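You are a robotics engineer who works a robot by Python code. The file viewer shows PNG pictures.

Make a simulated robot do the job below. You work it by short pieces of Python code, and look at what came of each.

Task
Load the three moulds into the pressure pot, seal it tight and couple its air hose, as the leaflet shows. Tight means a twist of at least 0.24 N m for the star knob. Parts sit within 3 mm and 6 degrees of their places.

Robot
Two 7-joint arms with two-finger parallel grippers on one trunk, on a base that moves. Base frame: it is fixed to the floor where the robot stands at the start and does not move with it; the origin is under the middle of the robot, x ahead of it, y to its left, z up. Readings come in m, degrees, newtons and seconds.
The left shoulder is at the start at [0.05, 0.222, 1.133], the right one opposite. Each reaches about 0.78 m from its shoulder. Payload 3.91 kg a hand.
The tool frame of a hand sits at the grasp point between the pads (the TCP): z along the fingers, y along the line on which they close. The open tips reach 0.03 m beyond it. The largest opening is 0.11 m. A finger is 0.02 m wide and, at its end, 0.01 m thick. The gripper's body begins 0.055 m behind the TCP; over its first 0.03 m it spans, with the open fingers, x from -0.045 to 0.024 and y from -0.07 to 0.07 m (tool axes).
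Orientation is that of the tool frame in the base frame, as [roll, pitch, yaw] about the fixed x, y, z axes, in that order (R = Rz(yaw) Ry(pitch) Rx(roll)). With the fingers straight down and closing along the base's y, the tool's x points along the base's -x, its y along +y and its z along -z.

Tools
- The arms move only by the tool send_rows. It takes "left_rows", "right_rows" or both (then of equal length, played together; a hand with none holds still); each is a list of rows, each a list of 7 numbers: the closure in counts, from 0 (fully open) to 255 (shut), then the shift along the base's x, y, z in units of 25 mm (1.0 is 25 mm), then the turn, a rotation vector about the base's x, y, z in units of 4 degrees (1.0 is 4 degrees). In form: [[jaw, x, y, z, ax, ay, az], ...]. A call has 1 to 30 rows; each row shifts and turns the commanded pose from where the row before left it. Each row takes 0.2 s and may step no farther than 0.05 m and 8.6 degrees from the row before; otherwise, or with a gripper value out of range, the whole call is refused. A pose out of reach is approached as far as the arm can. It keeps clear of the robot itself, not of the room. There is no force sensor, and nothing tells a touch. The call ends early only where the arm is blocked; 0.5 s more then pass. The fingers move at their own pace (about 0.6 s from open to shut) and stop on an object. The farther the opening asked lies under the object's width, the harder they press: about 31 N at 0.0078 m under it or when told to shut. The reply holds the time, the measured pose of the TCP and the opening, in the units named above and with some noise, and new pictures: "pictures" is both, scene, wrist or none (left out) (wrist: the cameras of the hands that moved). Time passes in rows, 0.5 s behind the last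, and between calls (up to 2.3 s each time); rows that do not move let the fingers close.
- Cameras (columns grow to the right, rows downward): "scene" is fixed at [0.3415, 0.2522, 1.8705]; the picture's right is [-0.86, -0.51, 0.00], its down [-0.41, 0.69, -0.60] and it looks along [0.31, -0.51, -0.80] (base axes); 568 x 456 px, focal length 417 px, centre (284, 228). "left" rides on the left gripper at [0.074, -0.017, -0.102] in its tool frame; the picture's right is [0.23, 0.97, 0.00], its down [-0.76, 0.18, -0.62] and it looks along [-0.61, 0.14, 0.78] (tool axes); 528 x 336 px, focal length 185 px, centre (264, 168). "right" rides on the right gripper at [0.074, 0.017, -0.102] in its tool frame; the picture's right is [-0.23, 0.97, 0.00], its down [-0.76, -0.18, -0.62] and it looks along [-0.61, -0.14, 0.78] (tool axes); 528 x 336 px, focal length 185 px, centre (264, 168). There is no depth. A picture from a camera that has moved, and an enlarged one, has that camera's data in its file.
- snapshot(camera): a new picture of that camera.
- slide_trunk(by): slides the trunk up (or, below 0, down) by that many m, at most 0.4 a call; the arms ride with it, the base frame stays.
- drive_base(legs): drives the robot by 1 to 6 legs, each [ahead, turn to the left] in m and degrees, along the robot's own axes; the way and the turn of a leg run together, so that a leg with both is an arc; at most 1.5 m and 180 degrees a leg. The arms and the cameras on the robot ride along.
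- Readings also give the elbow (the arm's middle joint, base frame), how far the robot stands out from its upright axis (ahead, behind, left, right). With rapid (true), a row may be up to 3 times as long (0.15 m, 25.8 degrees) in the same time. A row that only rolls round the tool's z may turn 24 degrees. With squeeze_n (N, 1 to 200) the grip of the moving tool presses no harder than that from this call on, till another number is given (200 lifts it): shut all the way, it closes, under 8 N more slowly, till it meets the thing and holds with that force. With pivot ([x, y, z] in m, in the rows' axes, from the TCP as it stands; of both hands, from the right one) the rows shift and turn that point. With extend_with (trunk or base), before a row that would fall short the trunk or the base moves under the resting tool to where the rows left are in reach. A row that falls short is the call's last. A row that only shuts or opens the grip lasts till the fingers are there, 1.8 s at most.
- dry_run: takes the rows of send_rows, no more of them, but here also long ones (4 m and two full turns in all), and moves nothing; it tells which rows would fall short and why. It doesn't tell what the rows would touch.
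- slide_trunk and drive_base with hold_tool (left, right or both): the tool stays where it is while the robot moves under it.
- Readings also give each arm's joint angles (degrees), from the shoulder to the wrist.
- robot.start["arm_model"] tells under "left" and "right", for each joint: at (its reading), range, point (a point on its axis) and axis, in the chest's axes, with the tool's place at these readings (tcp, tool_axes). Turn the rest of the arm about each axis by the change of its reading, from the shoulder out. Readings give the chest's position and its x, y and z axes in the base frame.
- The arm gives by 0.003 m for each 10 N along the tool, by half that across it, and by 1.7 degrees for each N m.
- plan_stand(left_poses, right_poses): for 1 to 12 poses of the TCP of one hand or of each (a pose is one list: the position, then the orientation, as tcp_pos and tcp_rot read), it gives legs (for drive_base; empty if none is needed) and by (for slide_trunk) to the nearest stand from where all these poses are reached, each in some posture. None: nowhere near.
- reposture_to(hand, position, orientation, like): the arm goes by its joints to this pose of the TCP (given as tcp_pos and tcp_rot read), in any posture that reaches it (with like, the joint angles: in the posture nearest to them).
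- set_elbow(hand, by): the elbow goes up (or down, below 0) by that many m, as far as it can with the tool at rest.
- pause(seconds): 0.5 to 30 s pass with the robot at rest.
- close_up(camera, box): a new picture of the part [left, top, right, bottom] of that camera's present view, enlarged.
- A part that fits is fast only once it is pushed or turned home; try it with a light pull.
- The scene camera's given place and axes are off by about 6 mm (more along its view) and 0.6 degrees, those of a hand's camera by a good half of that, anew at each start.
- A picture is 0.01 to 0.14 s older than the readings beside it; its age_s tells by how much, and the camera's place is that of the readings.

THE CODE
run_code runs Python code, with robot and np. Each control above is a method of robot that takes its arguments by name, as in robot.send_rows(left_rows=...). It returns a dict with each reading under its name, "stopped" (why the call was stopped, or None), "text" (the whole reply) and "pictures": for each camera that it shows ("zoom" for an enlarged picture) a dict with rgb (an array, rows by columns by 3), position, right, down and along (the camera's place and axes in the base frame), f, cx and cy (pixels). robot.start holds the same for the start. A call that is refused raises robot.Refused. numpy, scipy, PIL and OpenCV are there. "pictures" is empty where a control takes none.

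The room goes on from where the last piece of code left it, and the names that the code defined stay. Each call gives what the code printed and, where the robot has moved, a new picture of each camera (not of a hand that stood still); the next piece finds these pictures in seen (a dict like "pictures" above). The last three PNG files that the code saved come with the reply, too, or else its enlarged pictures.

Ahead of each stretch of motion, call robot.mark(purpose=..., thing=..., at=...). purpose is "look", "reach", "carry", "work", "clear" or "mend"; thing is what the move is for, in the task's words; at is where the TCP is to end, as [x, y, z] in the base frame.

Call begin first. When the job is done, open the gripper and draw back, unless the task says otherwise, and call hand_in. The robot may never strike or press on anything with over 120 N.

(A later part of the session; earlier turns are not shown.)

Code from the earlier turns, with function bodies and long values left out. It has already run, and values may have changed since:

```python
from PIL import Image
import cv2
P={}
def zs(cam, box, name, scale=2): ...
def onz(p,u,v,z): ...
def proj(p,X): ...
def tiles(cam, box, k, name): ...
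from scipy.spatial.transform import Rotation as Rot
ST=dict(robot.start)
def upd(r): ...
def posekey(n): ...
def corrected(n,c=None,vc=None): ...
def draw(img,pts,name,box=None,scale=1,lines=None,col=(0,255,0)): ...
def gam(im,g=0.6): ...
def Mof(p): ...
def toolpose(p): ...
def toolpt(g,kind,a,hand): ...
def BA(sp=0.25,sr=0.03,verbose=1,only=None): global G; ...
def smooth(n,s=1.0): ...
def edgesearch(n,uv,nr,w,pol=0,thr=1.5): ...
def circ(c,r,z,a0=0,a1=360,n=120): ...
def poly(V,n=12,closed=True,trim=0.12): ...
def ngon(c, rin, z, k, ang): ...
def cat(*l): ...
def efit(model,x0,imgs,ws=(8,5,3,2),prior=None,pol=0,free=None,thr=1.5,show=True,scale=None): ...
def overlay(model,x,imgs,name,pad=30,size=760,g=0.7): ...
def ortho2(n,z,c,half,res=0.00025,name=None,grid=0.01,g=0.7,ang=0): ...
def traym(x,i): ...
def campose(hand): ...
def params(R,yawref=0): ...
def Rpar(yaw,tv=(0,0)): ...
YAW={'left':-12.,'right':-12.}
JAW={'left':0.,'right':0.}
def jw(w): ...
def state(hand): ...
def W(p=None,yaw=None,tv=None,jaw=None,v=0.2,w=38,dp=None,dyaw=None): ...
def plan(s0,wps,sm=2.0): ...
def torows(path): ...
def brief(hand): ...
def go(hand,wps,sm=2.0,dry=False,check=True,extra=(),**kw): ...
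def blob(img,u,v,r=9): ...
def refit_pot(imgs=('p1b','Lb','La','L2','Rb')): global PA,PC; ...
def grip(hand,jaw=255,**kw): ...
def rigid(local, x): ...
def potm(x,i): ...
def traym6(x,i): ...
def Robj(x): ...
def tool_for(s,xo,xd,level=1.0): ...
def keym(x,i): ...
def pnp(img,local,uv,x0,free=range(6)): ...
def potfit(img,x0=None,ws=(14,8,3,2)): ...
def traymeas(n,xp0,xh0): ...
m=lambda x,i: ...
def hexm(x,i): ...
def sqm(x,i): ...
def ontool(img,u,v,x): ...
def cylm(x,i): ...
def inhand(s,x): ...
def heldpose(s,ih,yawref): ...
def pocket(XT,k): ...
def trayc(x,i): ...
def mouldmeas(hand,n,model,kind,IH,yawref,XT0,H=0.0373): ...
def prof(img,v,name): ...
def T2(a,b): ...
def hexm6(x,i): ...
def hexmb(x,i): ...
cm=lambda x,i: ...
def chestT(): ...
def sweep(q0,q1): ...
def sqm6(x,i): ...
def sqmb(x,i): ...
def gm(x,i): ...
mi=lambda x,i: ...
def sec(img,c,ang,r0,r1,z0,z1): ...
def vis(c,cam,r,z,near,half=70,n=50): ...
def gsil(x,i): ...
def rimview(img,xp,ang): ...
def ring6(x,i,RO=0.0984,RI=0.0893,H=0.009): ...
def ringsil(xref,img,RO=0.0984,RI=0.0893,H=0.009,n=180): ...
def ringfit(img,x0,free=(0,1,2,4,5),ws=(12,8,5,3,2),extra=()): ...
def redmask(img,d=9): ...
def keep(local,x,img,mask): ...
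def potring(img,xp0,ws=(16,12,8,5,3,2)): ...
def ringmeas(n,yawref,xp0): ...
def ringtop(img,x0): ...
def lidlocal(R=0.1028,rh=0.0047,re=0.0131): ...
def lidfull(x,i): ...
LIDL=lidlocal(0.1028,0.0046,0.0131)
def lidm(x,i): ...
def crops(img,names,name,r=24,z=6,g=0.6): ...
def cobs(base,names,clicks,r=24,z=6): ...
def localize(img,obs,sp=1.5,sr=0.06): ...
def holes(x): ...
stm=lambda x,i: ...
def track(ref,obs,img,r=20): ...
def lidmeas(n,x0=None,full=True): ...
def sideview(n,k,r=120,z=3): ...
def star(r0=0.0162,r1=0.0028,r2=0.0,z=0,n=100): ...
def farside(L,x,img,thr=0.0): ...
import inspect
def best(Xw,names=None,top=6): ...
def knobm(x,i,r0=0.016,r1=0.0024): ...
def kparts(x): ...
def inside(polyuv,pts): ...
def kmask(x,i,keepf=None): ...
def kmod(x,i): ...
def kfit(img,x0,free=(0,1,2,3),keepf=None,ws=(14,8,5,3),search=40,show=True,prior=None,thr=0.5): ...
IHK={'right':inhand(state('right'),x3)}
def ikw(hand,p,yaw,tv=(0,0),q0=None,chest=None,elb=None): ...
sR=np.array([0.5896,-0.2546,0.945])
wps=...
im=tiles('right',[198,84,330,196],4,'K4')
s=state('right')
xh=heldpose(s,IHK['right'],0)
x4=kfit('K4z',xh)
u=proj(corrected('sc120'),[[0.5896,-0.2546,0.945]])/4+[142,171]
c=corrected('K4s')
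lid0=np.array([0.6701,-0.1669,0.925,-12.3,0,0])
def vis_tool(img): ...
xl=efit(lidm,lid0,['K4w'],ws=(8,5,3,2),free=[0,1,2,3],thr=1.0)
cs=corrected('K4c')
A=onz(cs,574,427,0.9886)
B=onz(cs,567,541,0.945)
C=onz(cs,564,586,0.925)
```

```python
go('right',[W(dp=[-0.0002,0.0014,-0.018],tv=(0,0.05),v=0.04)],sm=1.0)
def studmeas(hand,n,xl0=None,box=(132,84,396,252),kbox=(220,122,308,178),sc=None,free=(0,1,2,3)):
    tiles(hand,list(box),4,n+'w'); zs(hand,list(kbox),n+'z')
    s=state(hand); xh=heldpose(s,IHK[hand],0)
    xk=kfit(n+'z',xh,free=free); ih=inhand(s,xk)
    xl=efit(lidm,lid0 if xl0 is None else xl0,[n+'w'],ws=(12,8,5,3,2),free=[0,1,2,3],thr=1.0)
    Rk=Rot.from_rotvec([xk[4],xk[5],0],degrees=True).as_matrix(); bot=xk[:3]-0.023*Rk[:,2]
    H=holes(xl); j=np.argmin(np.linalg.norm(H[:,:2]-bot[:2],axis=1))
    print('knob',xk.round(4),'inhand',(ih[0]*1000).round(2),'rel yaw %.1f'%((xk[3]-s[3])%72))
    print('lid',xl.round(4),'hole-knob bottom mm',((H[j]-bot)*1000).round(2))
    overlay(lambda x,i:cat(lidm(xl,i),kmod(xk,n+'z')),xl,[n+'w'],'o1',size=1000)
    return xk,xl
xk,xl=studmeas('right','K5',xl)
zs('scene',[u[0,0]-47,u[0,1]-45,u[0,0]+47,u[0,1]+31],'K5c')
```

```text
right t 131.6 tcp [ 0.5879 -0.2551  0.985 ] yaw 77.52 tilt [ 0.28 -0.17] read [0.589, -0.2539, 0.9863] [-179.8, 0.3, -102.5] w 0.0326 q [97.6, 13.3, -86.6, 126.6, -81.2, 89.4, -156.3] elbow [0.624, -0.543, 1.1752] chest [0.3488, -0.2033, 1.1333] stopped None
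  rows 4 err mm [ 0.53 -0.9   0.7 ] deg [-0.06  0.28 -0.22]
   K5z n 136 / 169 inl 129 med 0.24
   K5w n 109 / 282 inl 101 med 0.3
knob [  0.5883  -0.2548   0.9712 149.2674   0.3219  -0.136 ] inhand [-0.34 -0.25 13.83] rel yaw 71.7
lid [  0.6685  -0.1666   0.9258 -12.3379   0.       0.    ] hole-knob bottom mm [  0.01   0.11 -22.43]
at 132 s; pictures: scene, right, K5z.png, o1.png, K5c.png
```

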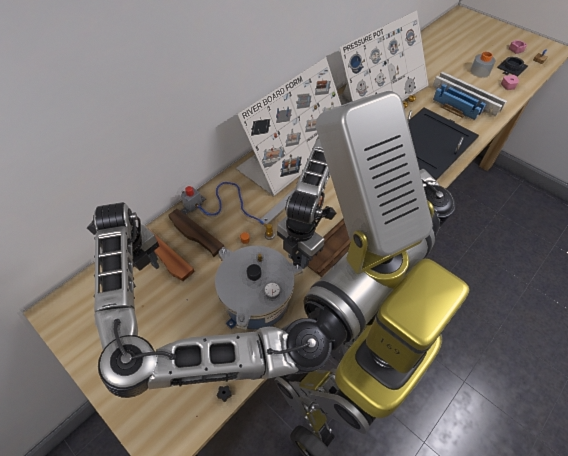

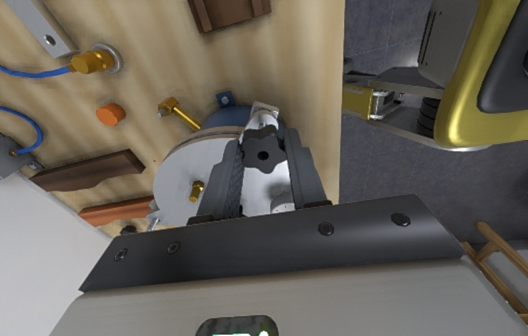

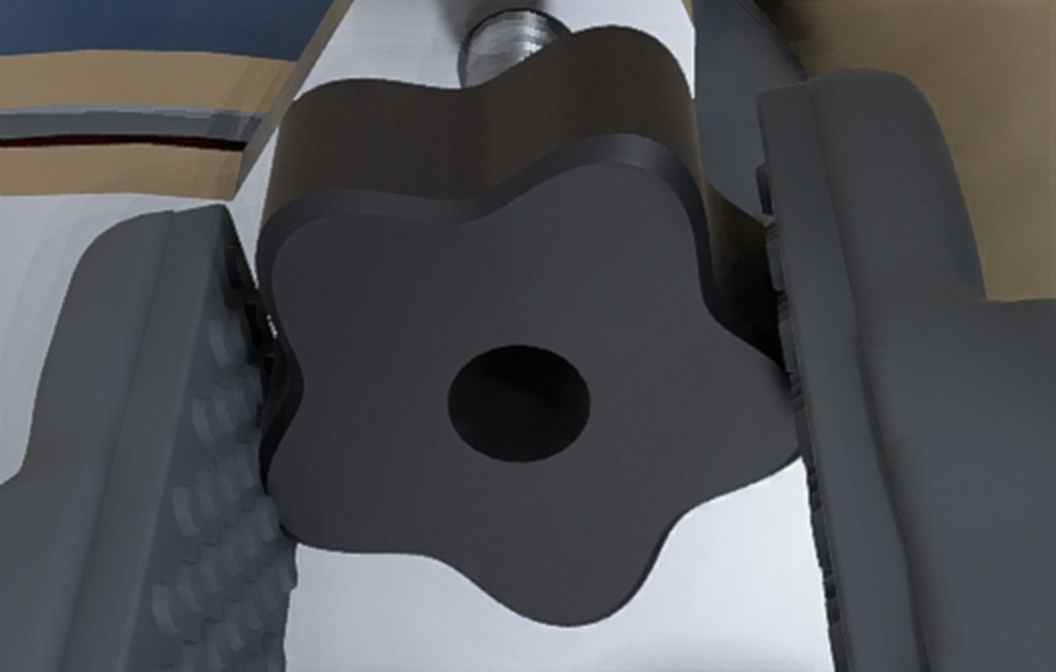

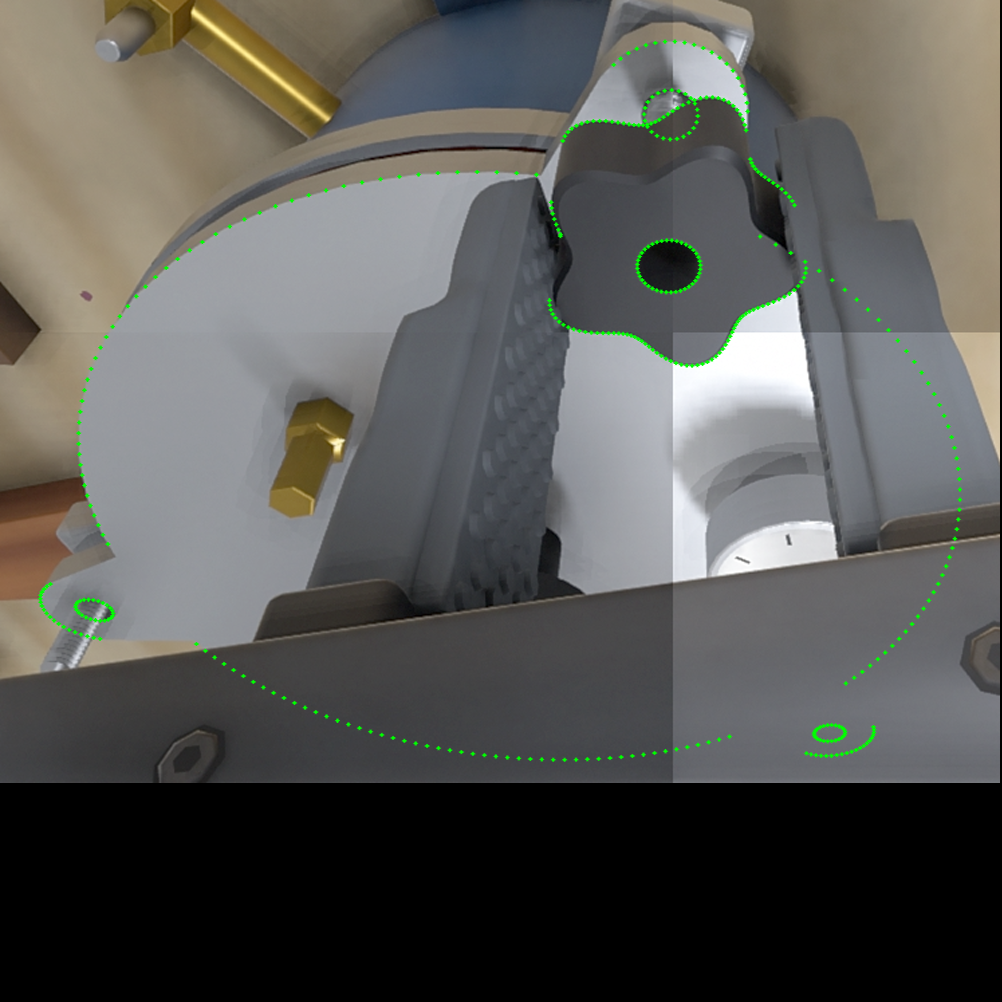

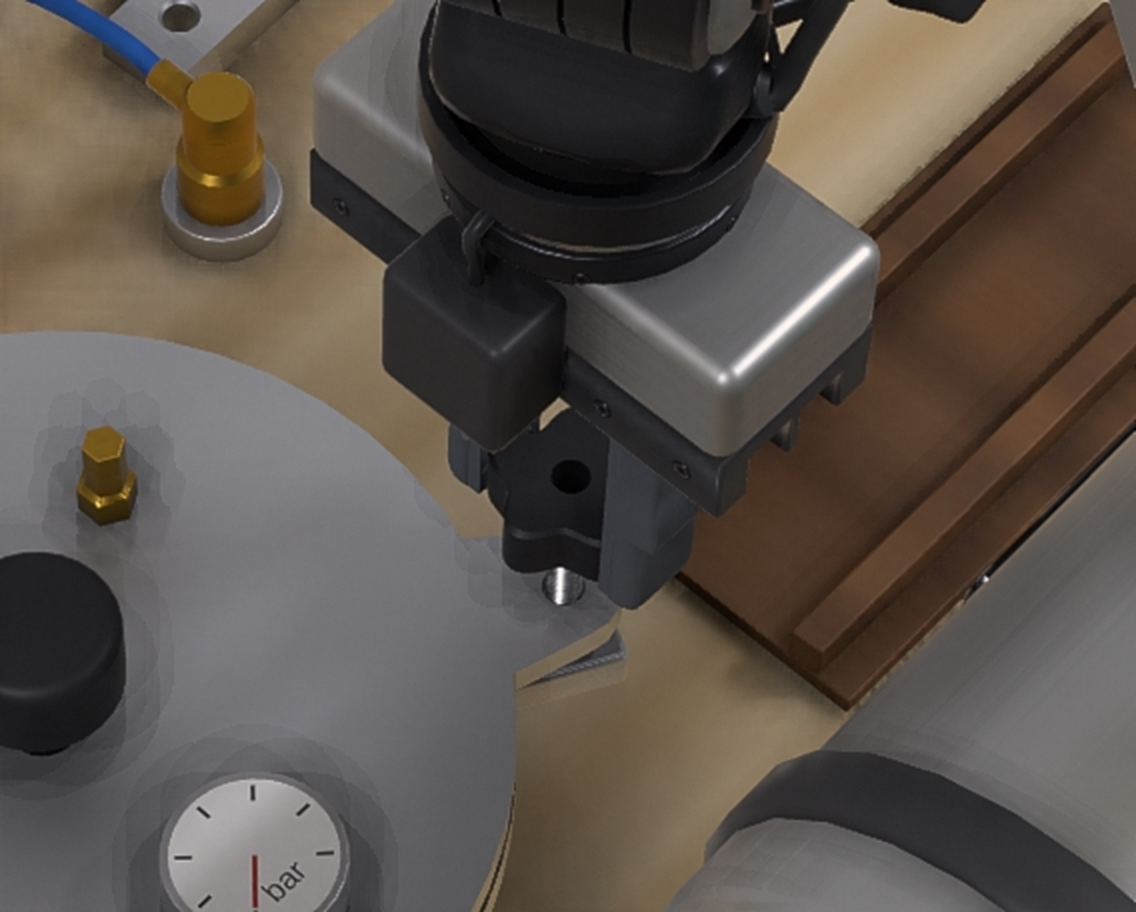

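```python
go('right',[W(dp=[0,0,-0.007],v=0.015)],sm=1.0)
xk,xl=studmeas('right','K6',xl)
```

```text
right t 132.8 tcp [ 0.5891 -0.2542  0.9771] yaw 77.49 tilt [ 0.21 -0.11] read [0.5879, -0.2539, 0.978] [-179.8, 0.3, -102.4] w 0.0326 q [96.8, 13.2, -87.6, 126.8, -82.5, 88.9, -156.2] elbow [0.6243, -0.5434, 1.1705] chest [0.3488, -0.2033, 1.1333] stopped None
  rows 4 err mm [ 1.13  0.96 -0.92] deg [-0.03 -0.07  0.06]
   K6z n 142 / 169 inl 140 med 0.17
   K6w n 85 / 282 inl 69 med 0.49
knob [  0.5894  -0.2538   0.9633 149.2097   0.2509  -0.0764] inhand [-0.33 -0.25 13.81] rel yaw 71.7
lid [  0.6689  -0.1659   0.9258 -12.8603   0.       0.    ] hole-knob bottom mm [ -1.46   0.6  -14.46]
at 133 s; pictures: scene, right, K6z.png, o1.png
```

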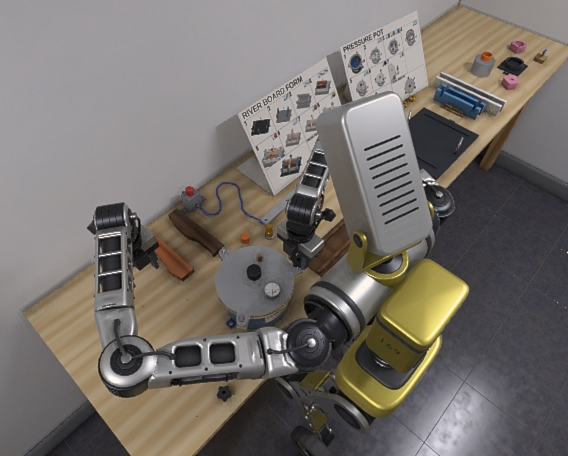

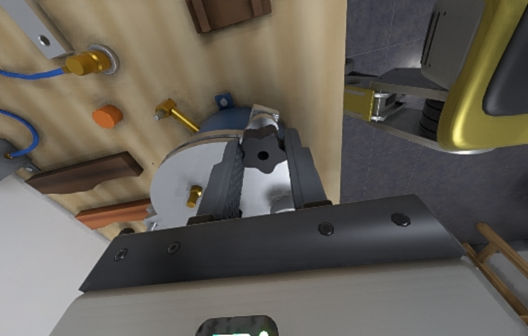

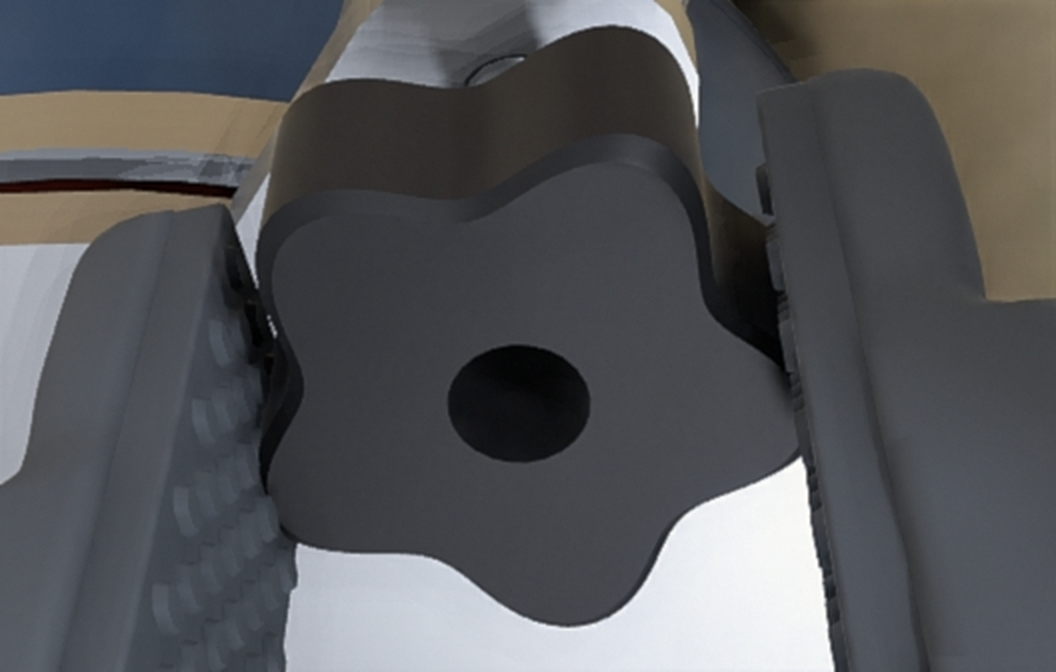

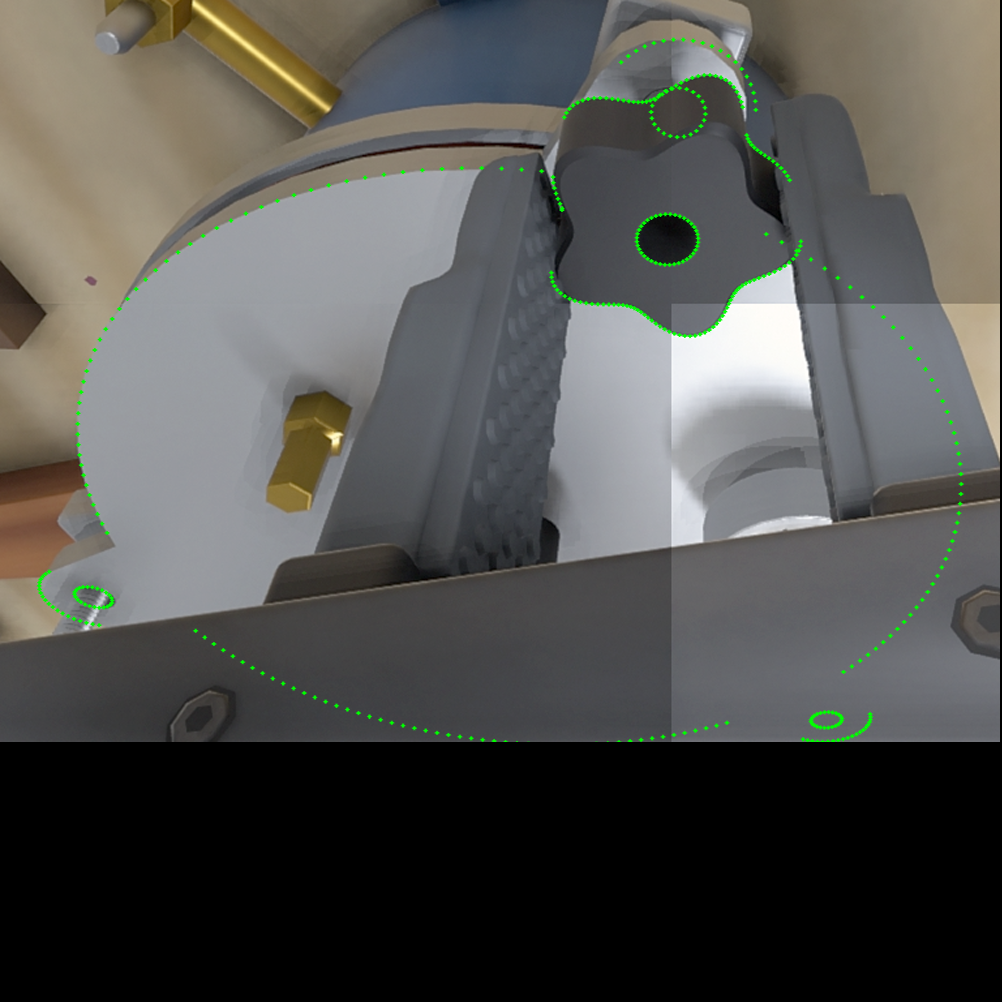

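```python
def studmeas(hand,n,xl0=None,box=(132,84,396,252),kbox=(220,122,308,178),free=(0,1,2,3),lfree=(0,1,2),ov=True):
    tiles(hand,list(box),4,n+'w'); zs(hand,list(kbox),n+'z')
    s=state(hand); xh=heldpose(s,IHK[hand],0)
    xk=kfit(n+'z',xh,free=free); ih=inhand(s,xk)
    x0=(lid0 if xl0 is None else xl0).copy(); x0[3]=-12.4
    xl=efit(lidm,x0,[n+'w'],ws=(12,8,5,3,2),free=list(lfree),thr=1.0)
    Rk=Rot.from_rotvec([xk[4],xk[5],0],degrees=True).as_matrix(); bot=xk[:3]-0.023*Rk[:,2]
    H=holes(xl); j=np.argmin(np.linalg.norm(H[:,:2]-bot[:2],axis=1))
    print('knob',xk.round(4),'inhand',(ih[0]*1000).round(2),'rel yaw %.1f'%((xk[3]-s[3])%72))
    print('lid',xl.round(4),'hole-knob bottom mm',((H[j]-bot)*1000).round(2))
    if ov: overlay(lambda x,i:cat(lidm(xl,i),kmod(xk,n+'z')),xl,[n+'w'],'o1',size=1000)
    return xk,xl
go('right',[W(dp=[0,0,-0.009],v=0.015)],sm=1.0)
xk,xl=studmeas('right','K7',xl)
```

```text
right t 134.0 tcp [ 0.5888 -0.2549  0.9686] yaw 77.53 tilt [ 0.22 -0.18] read [0.5876, -0.2545, 0.9684] [-179.8, 0.3, -102.4] w 0.0326 q [95.9, 13.2, -88.8, 127.0, -84.1, 88.3, -156.0] elbow [0.6254, -0.5411, 1.1646] chest [0.3488, -0.2033, 1.1333] stopped None
  rows 4 err mm [-0.32 -0.76  0.45] deg [ 0.03  0.01 -0.07]
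   K7z n 147 / 169 inl 136 med 0.26
   K7w n 84 / 282 inl 77 med 0.31
knob [  0.5891  -0.2547   0.9549 149.2421   0.2617  -0.1458] inhand [-0.23 -0.23 13.69] rel yaw 71.7
lid [  0.6694  -0.1662   0.9255 -12.4      0.       0.    ] hole-knob bottom mm [ 0.02  0.48 -6.34]
at 134 s; pictures: scene, right, K7z.png, o1.png
```

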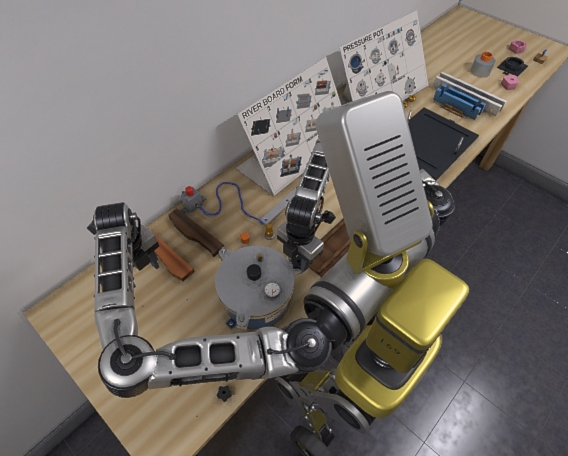

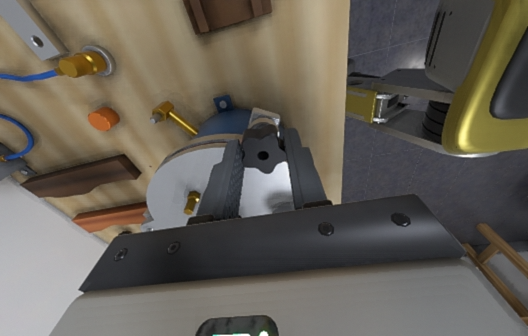

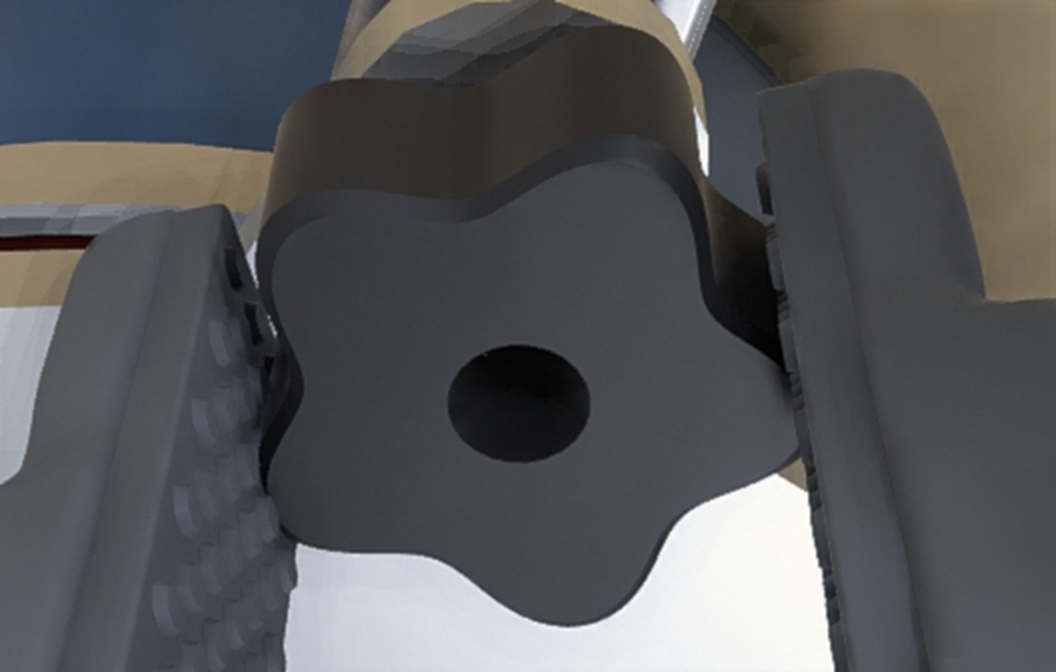

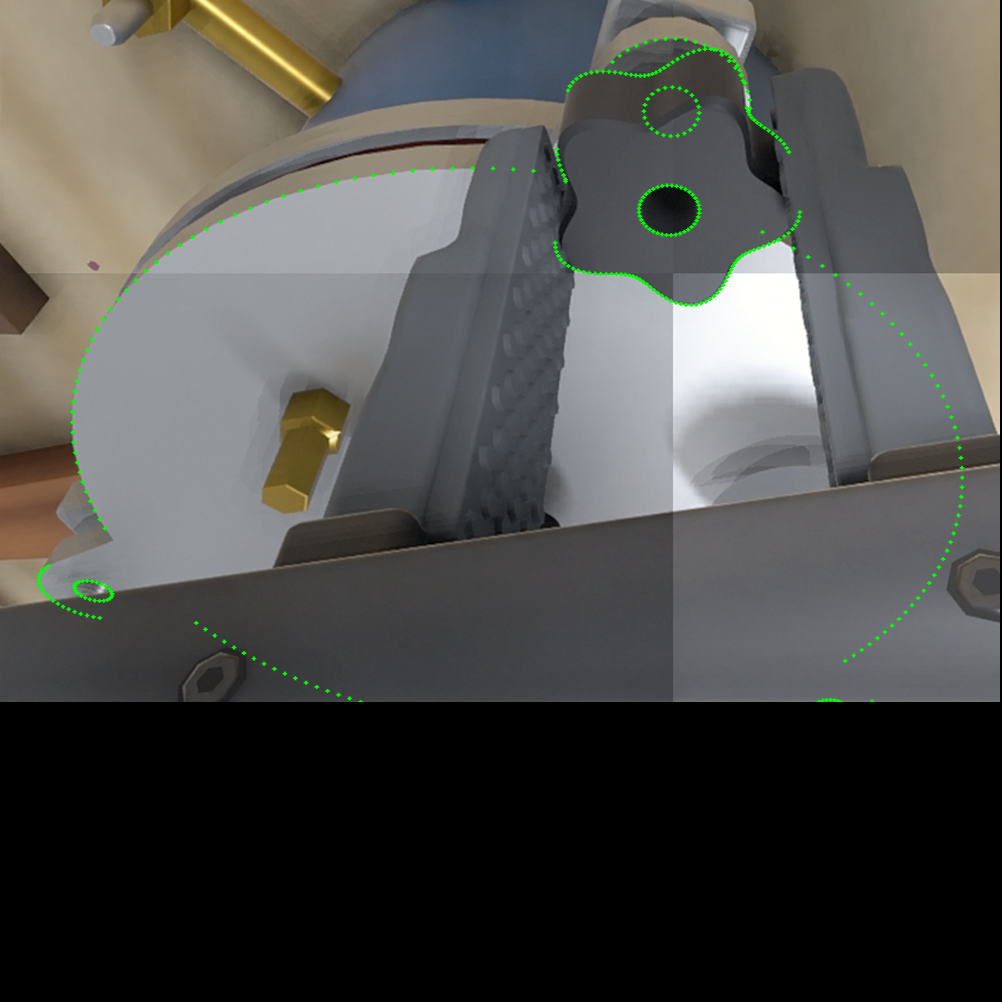

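```python
go('right',[W(dp=[0,0,-0.004],v=0.01)],sm=1.0)
xk,xl=studmeas('right','K8',xl)
```

```text
right t 134.8 tcp [ 0.5886 -0.2538  0.9686] yaw 77.46 tilt [ 0.06 -0.27] read [0.5886, -0.2555, 0.9688] [-179.7, 0.2, -102.4] w 0.0326 q [95.8, 13.1, -89.0, 126.9, -84.3, 88.4, -156.0] elbow [0.6251, -0.54, 1.1639] chest [0.3485, -0.2035, 1.1335] stopped None
  rows 3 err mm [-0.16  1.17  4.05] deg [-0.07 -0.17 -0.09]
   K8z n 129 / 169 inl 126 med 0.21
   K8w n 79 / 282 inl 74 med 0.3
knob [  0.589   -0.2535   0.9548 149.1782   0.0962  -0.2364] inhand [-0.28 -0.25 13.8 ] rel yaw 71.7
lid [  0.6692  -0.165    0.9267 -12.4      0.       0.    ] hole-knob bottom mm [-0.15  0.63 -5.12]
at 135 s; pictures: scene, K8z.png, o1.png
```

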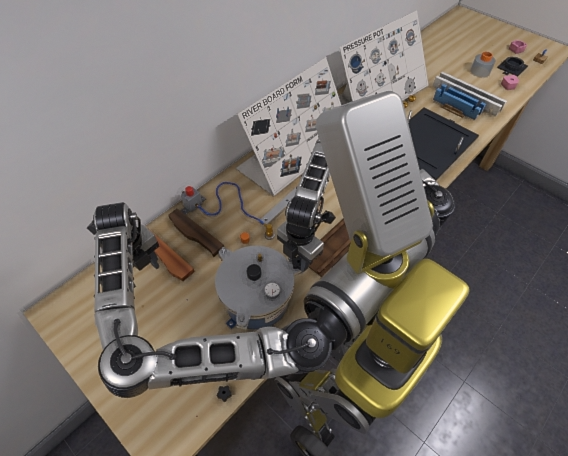

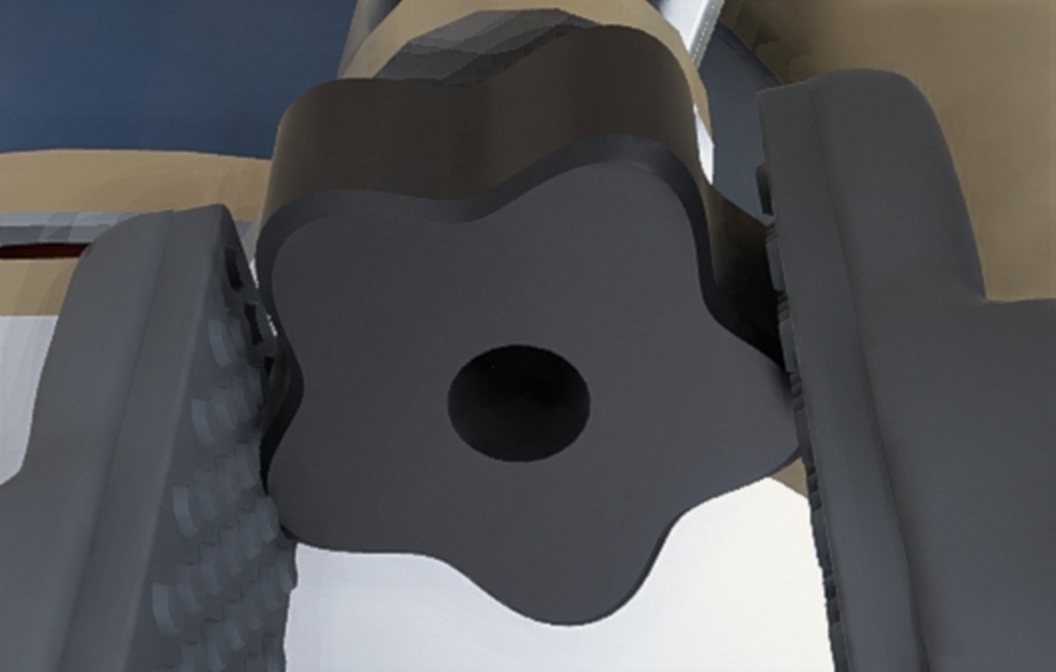

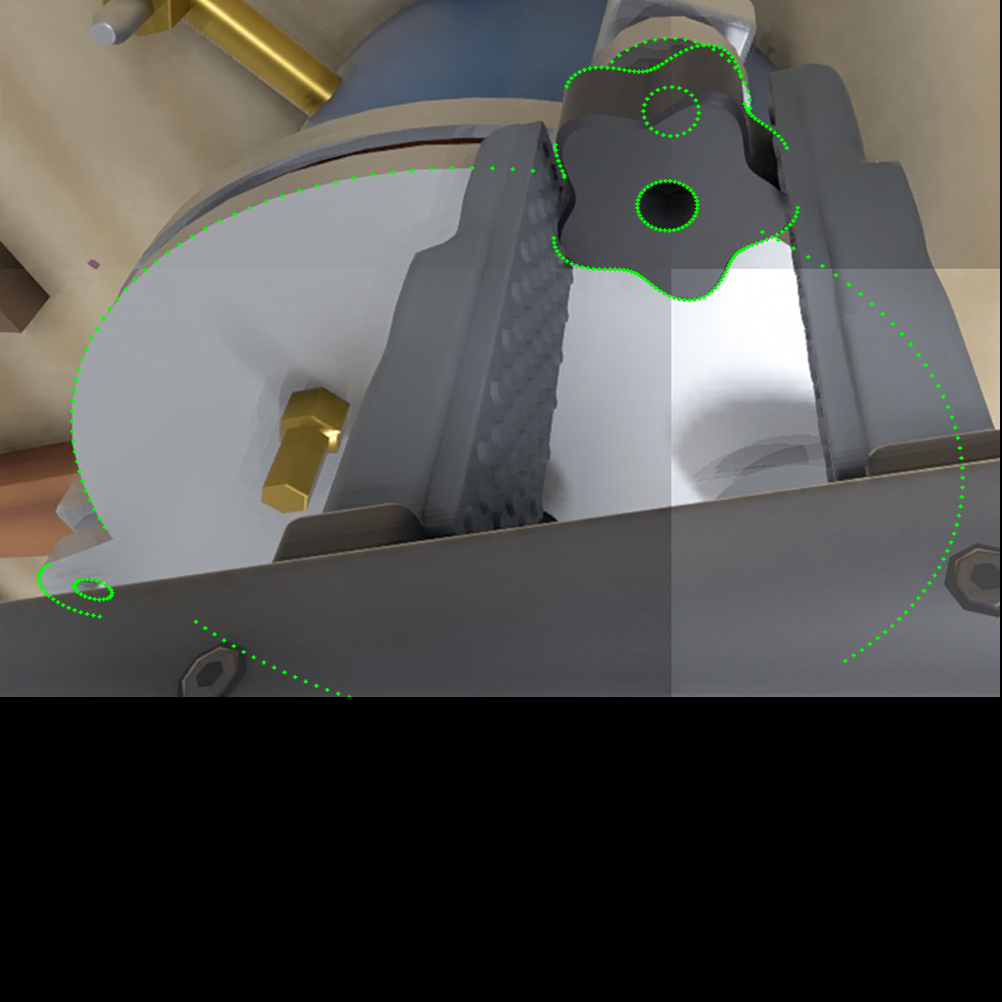

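```python
CMD={}
def roll(hand,deg,dz=0.0,jaw=None,step=22.0,ease=True,**kw):
    """turn about the tool's own axis; deg<0 is clockwise from above"""
    s=state(hand); ax=-Rpar(s[3],s[4:6])[:,2]
    ax=np.array([0,0,1.0]) if np.linalg.norm(s[4:6])<0.6 else ax
    n=int(np.ceil(abs(deg)/step-1e-9)); w=np.ones(n)
    if ease and n>=3:
        w=np.r_[0.5,np.ones(n-1),0.5]
    w=w/w.sum(); j=JAW[hand] if jaw is None else int(round(jaw))
    rows=[[j,0,0,dz*k/0.025,*(ax*deg*k/4)] for k in w]
    rows=[[r[0]]+[float(v) for v in r[1:]] for r in rows]
    r=upd(robot.send_rows(**{hand+'_rows':rows},pictures='none',**kw)); JAW[hand]=j
    YAW[hand]+=deg; s2=brief(hand); print('  rows',len(rows),'turned %.2f of %.2f'%(s2[3]-s[3],deg),'dz mm %.2f'%((s2[2]-s[2])*1000))
    if r.get('stopped'): print(r['text'])
    return s2
robot.mark(purpose='work',thing='star knob',at=[0.589,-0.2545,0.964])
roll('right',-120)
xk,xl=studmeas('right','K9',xl,box=(132,0,528,252))
```

```text
right t 136.6 tcp [ 0.5888 -0.2547  0.9669] yaw -42.09 tilt [-0.24 -0.09] read [0.5887, -0.2554, 0.9684] [-179.9, 0.3, 138.0] w 0.0326 q [100.7, 12.7, -92.7, 126.6, -81.8, 83.8, -37.2] elbow [0.6249, -0.5378, 1.1896] chest [0.3487, -0.2036, 1.1334] stopped None
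  rows 7 turned -119.55 of -120.00 dz mm -1.70
   K9z n 132 / 169 inl 122 med 0.26
   K9w n 72 / 282 inl 61 med 0.38
knob [ 0.5889 -0.2551  0.9532 29.6321 -0.229  -0.1382] inhand [-0.27 -0.23 13.77] rel yaw 71.7
lid [  0.6683  -0.1676   0.9259 -12.4      0.       0.    ] hole-knob bottom mm [-0.89 -0.27 -4.3 ]
at 137 s; pictures: scene, right, K9z.png, o1.png
```

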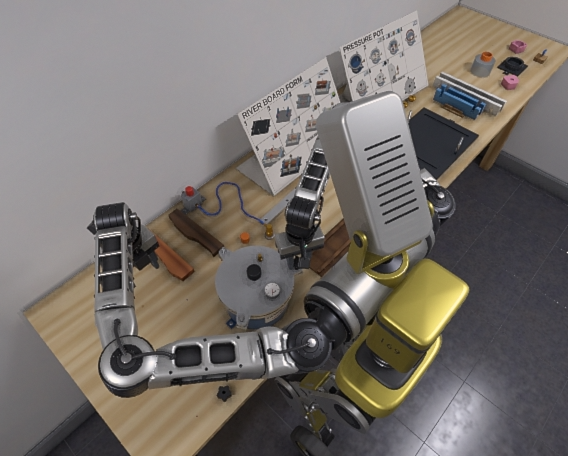

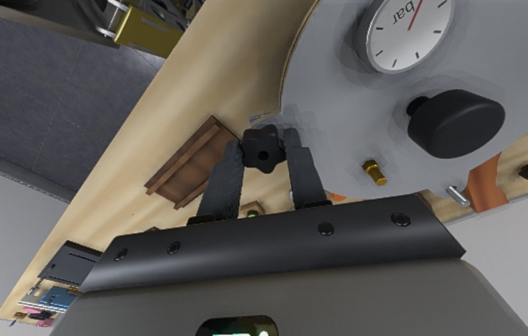

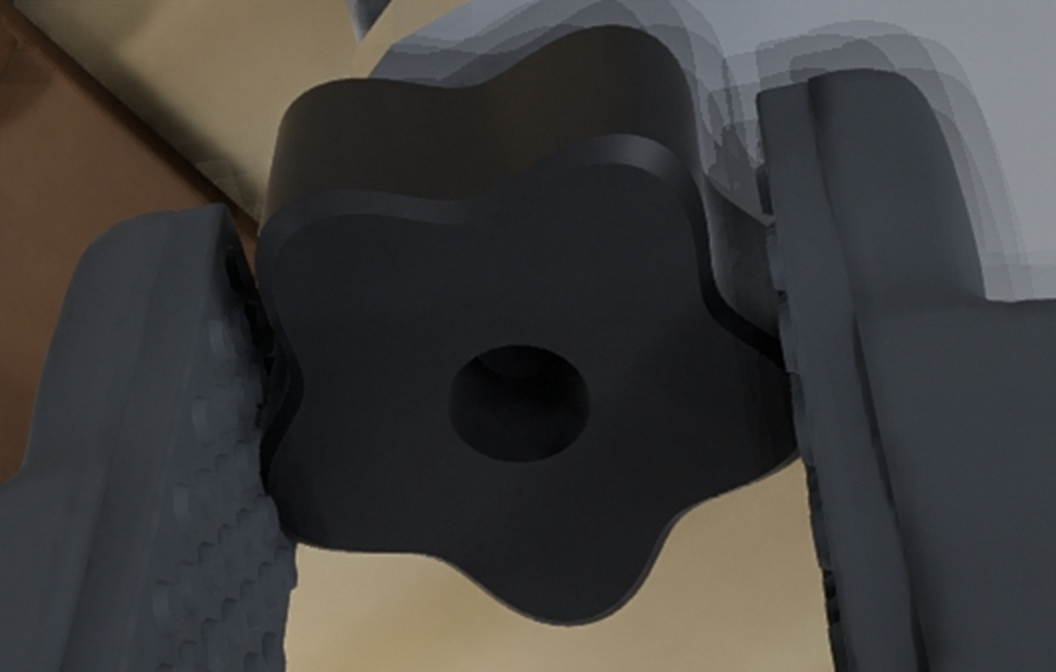

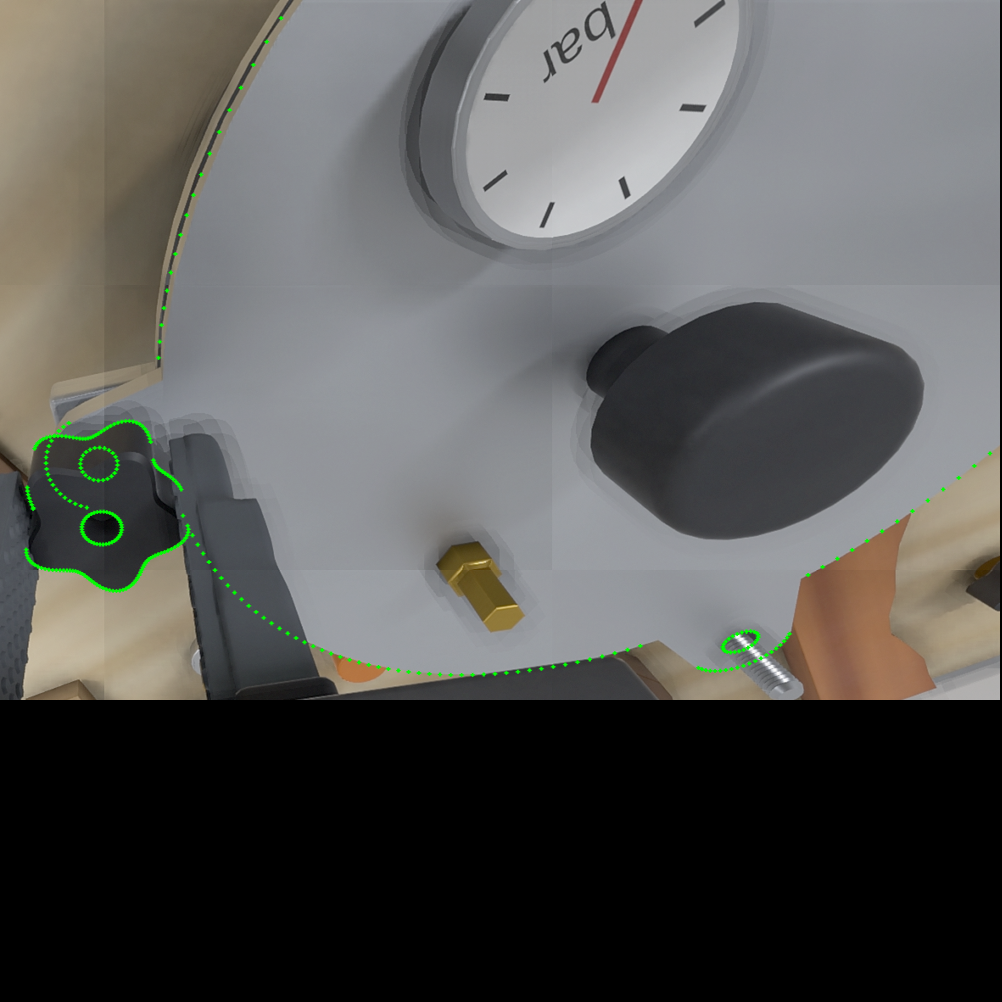

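```python
def holecrop(n,g=0.35,box=(420,315,620,490)):
    a=P[n]['rgb'][box[1]:box[3],box[0]:box[2]].astype(np.float32)
    a=np.clip(a/ max(40,np.percentile(a,90)*1.2),0,1)**0.6*255
    return cv2.resize(a.astype(np.uint8),None,fx=2.5,fy=2.5,interpolation=cv2.INTER_CUBIC)
Image.fromarray(np.hstack([holecrop(n) for n in ('K7z','K8z','K9z')])).save('a.png')
```

```text
at 137 s; pictures: a.png
```

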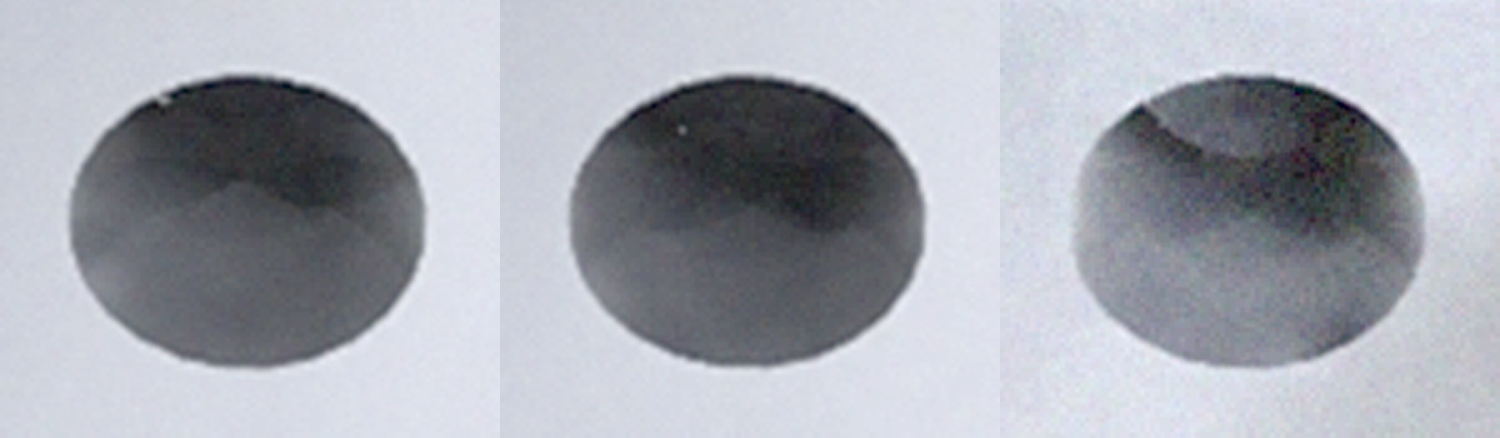

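```python
zs('scene',[u[0,0]-47,u[0,1]-45,u[0,0]+47,u[0,1]+31],'K9c')
roll('right',-110)
xk,xl=studmeas('right','K10',xl,box=(0,0,528,252))
Image.fromarray(np.hstack([holecrop(n) for n in ('K8z','K9z','K10z')])).save('a.png')
```

```text
right t 138.1 tcp [ 0.5891 -0.2551  0.9653] yaw -151.97 tilt [0.04 0.2 ] read [0.5887, -0.2553, 0.9662] [-179.9, 0.2, 28.3] w 0.0326 q [106.1, 12.5, -97.0, 126.6, -79.0, 78.0, 71.6] elbow [0.6166, -0.538, 1.2154] chest [0.3495, -0.2047, 1.1342] stopped None
  rows 6 turned -109.88 of -110.00 dz mm -1.58
   K10z n 135 / 169 inl 129 med 0.3
   K10w n 64 / 282 inl 61 med 0.23
knob [  0.5887  -0.255    0.9516 -80.2407  -0.0126   0.2092] inhand [-0.3  -0.23 13.79] rel yaw 71.7
lid [  0.6688  -0.1669   0.9241 -12.4      0.       0.    ] hole-knob bottom mm [-0.06  0.23 -4.46]
at 138 s; pictures: scene, right, K10z.png, o1.png, a.png
```

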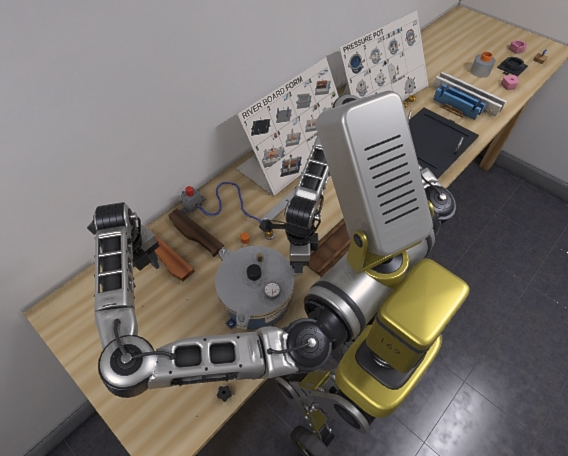

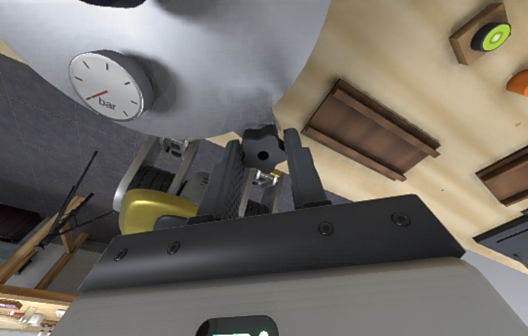

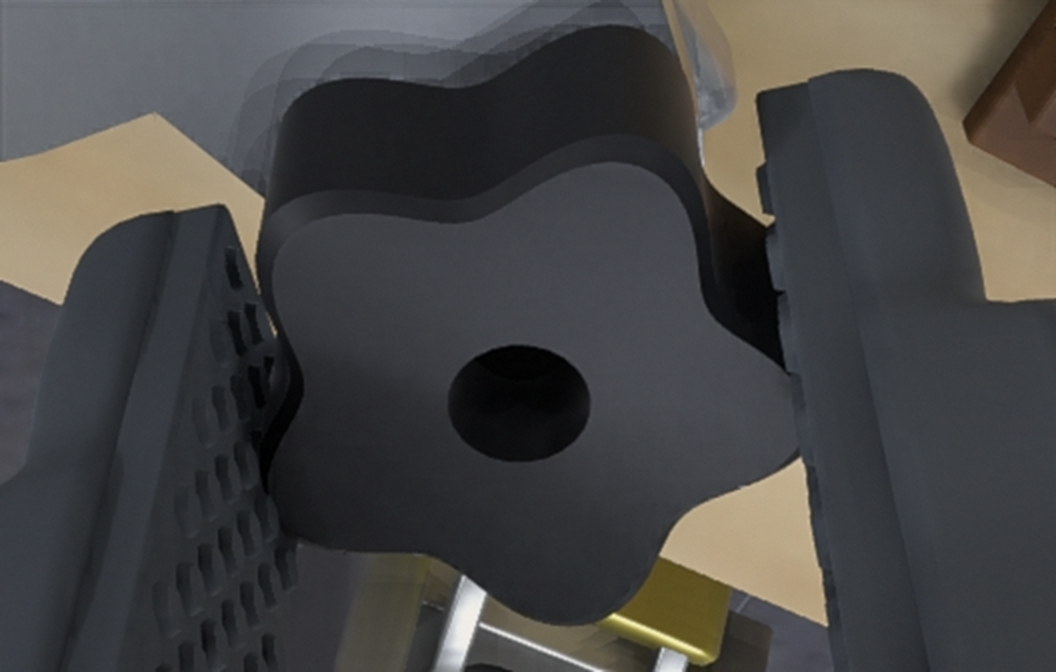

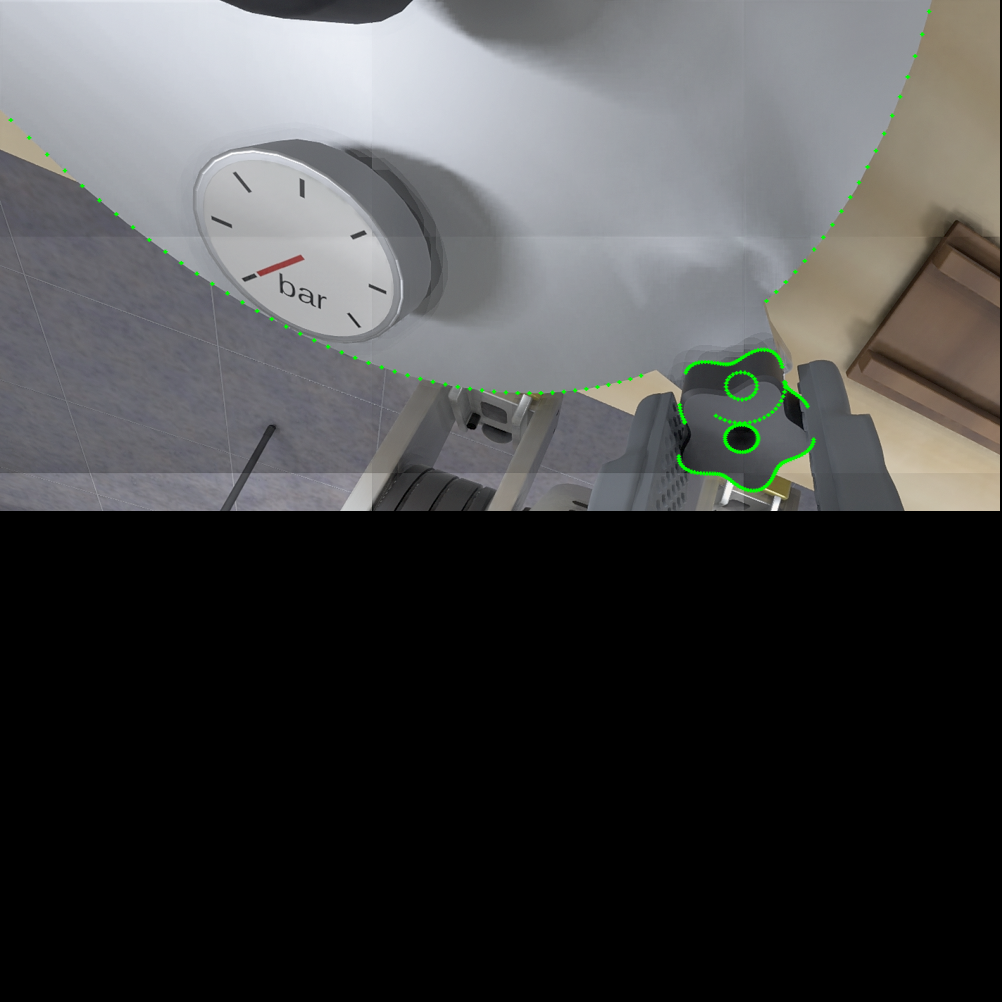

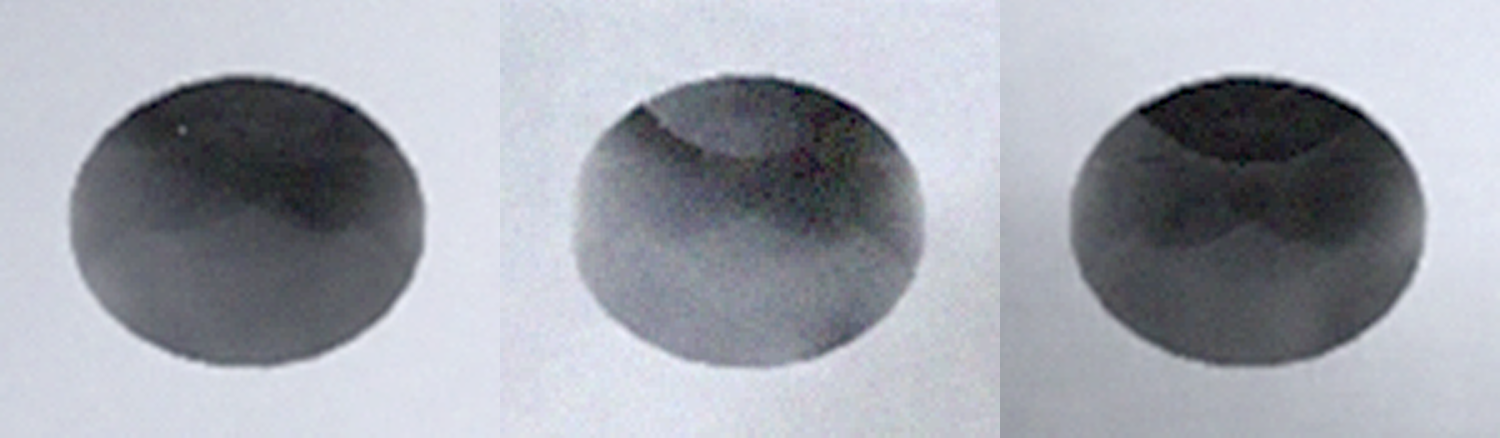

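```python
def rollrows(deg,j,step=23.5):
    n=int(np.ceil(abs(deg)/step-1e-9)); w=np.ones(n)
    if n>=3:
        n=int(np.ceil(abs(deg)/step-1e-9)); w=np.r_[0.5,np.ones(n-1),0.5]
    w=w/w.sum()
    return [[int(j),0.,0.,0.,0.,0.,float(deg*k/4)] for k in w]
def stroke(hand,deg,jaw=None,step=23.5,**kw):
    s=state(hand); rows=[]; j=JAW[hand] if jaw is None else int(round(jaw))
    if j!=JAW[hand]: rows.append([j,0,0,0,0,0,0])
    rows+=rollrows(deg,j,step)
    r=upd(robot.send_rows(**{hand+'_rows':rows},pictures='none',**kw)); JAW[hand]=j
    YAW[hand]+=deg; s2=state(hand)
    print(hand,'t',ST['time'],'tcp',s2[:3],'yaw %.2f'%s2[3],'turned %.2f of %.1f'%(s2[3]-s[3],deg),'tilt',s2[4:6].round(2),'w',ST[hand+'_grip_width'],'q',ST[hand+'_joint angles'],'stopped',r.get('stopped'))
    if r.get('stopped'): print(r['text']); raise RuntimeError('stopped')
    return s2
stroke('right',-88)
zs('right',[220,122,308,178],'K11z')
stroke('right',324,jw(0.048))
zs('right',[220,122,308,178],'K12z')
s=state('right'); x12=kfit('K12z',np.r_[0.5889,-0.255,0.951,(149.2-230-88),0,0]); print(x12,inhand(s,x12)[0]*1000,(x12[3]-s[3])%36)
```

```text
right t 139.4 tcp [ 0.5881 -0.2546  0.9666] yaw -240.05 turned -88.08 of -88.0 tilt [ 0.17 -0.05] w 0.0326 q [113.3, 11.3, -102.5, 126.9, -75.6, 70.5, 158.3] stopped None
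right t 143.2 tcp [ 0.5888 -0.2536  0.965 ] yaw 83.96 turned 324.00 of 324.0 tilt [ 0.29 -0.04] w 0.0479 q [94.8, 13.2, -89.4, 127.1, -85.4, 88.3, -162.5] stopped None
   K12z n 149 / 177 inl 140 med 0.32
[   0.5896   -0.2537    0.9531 -168.2975    0.        0.    ] [ 0.1268 -0.712  11.8988] 35.74269379563893
at 143 s; pictures: scene, right, K11z.png, K12z.png
```

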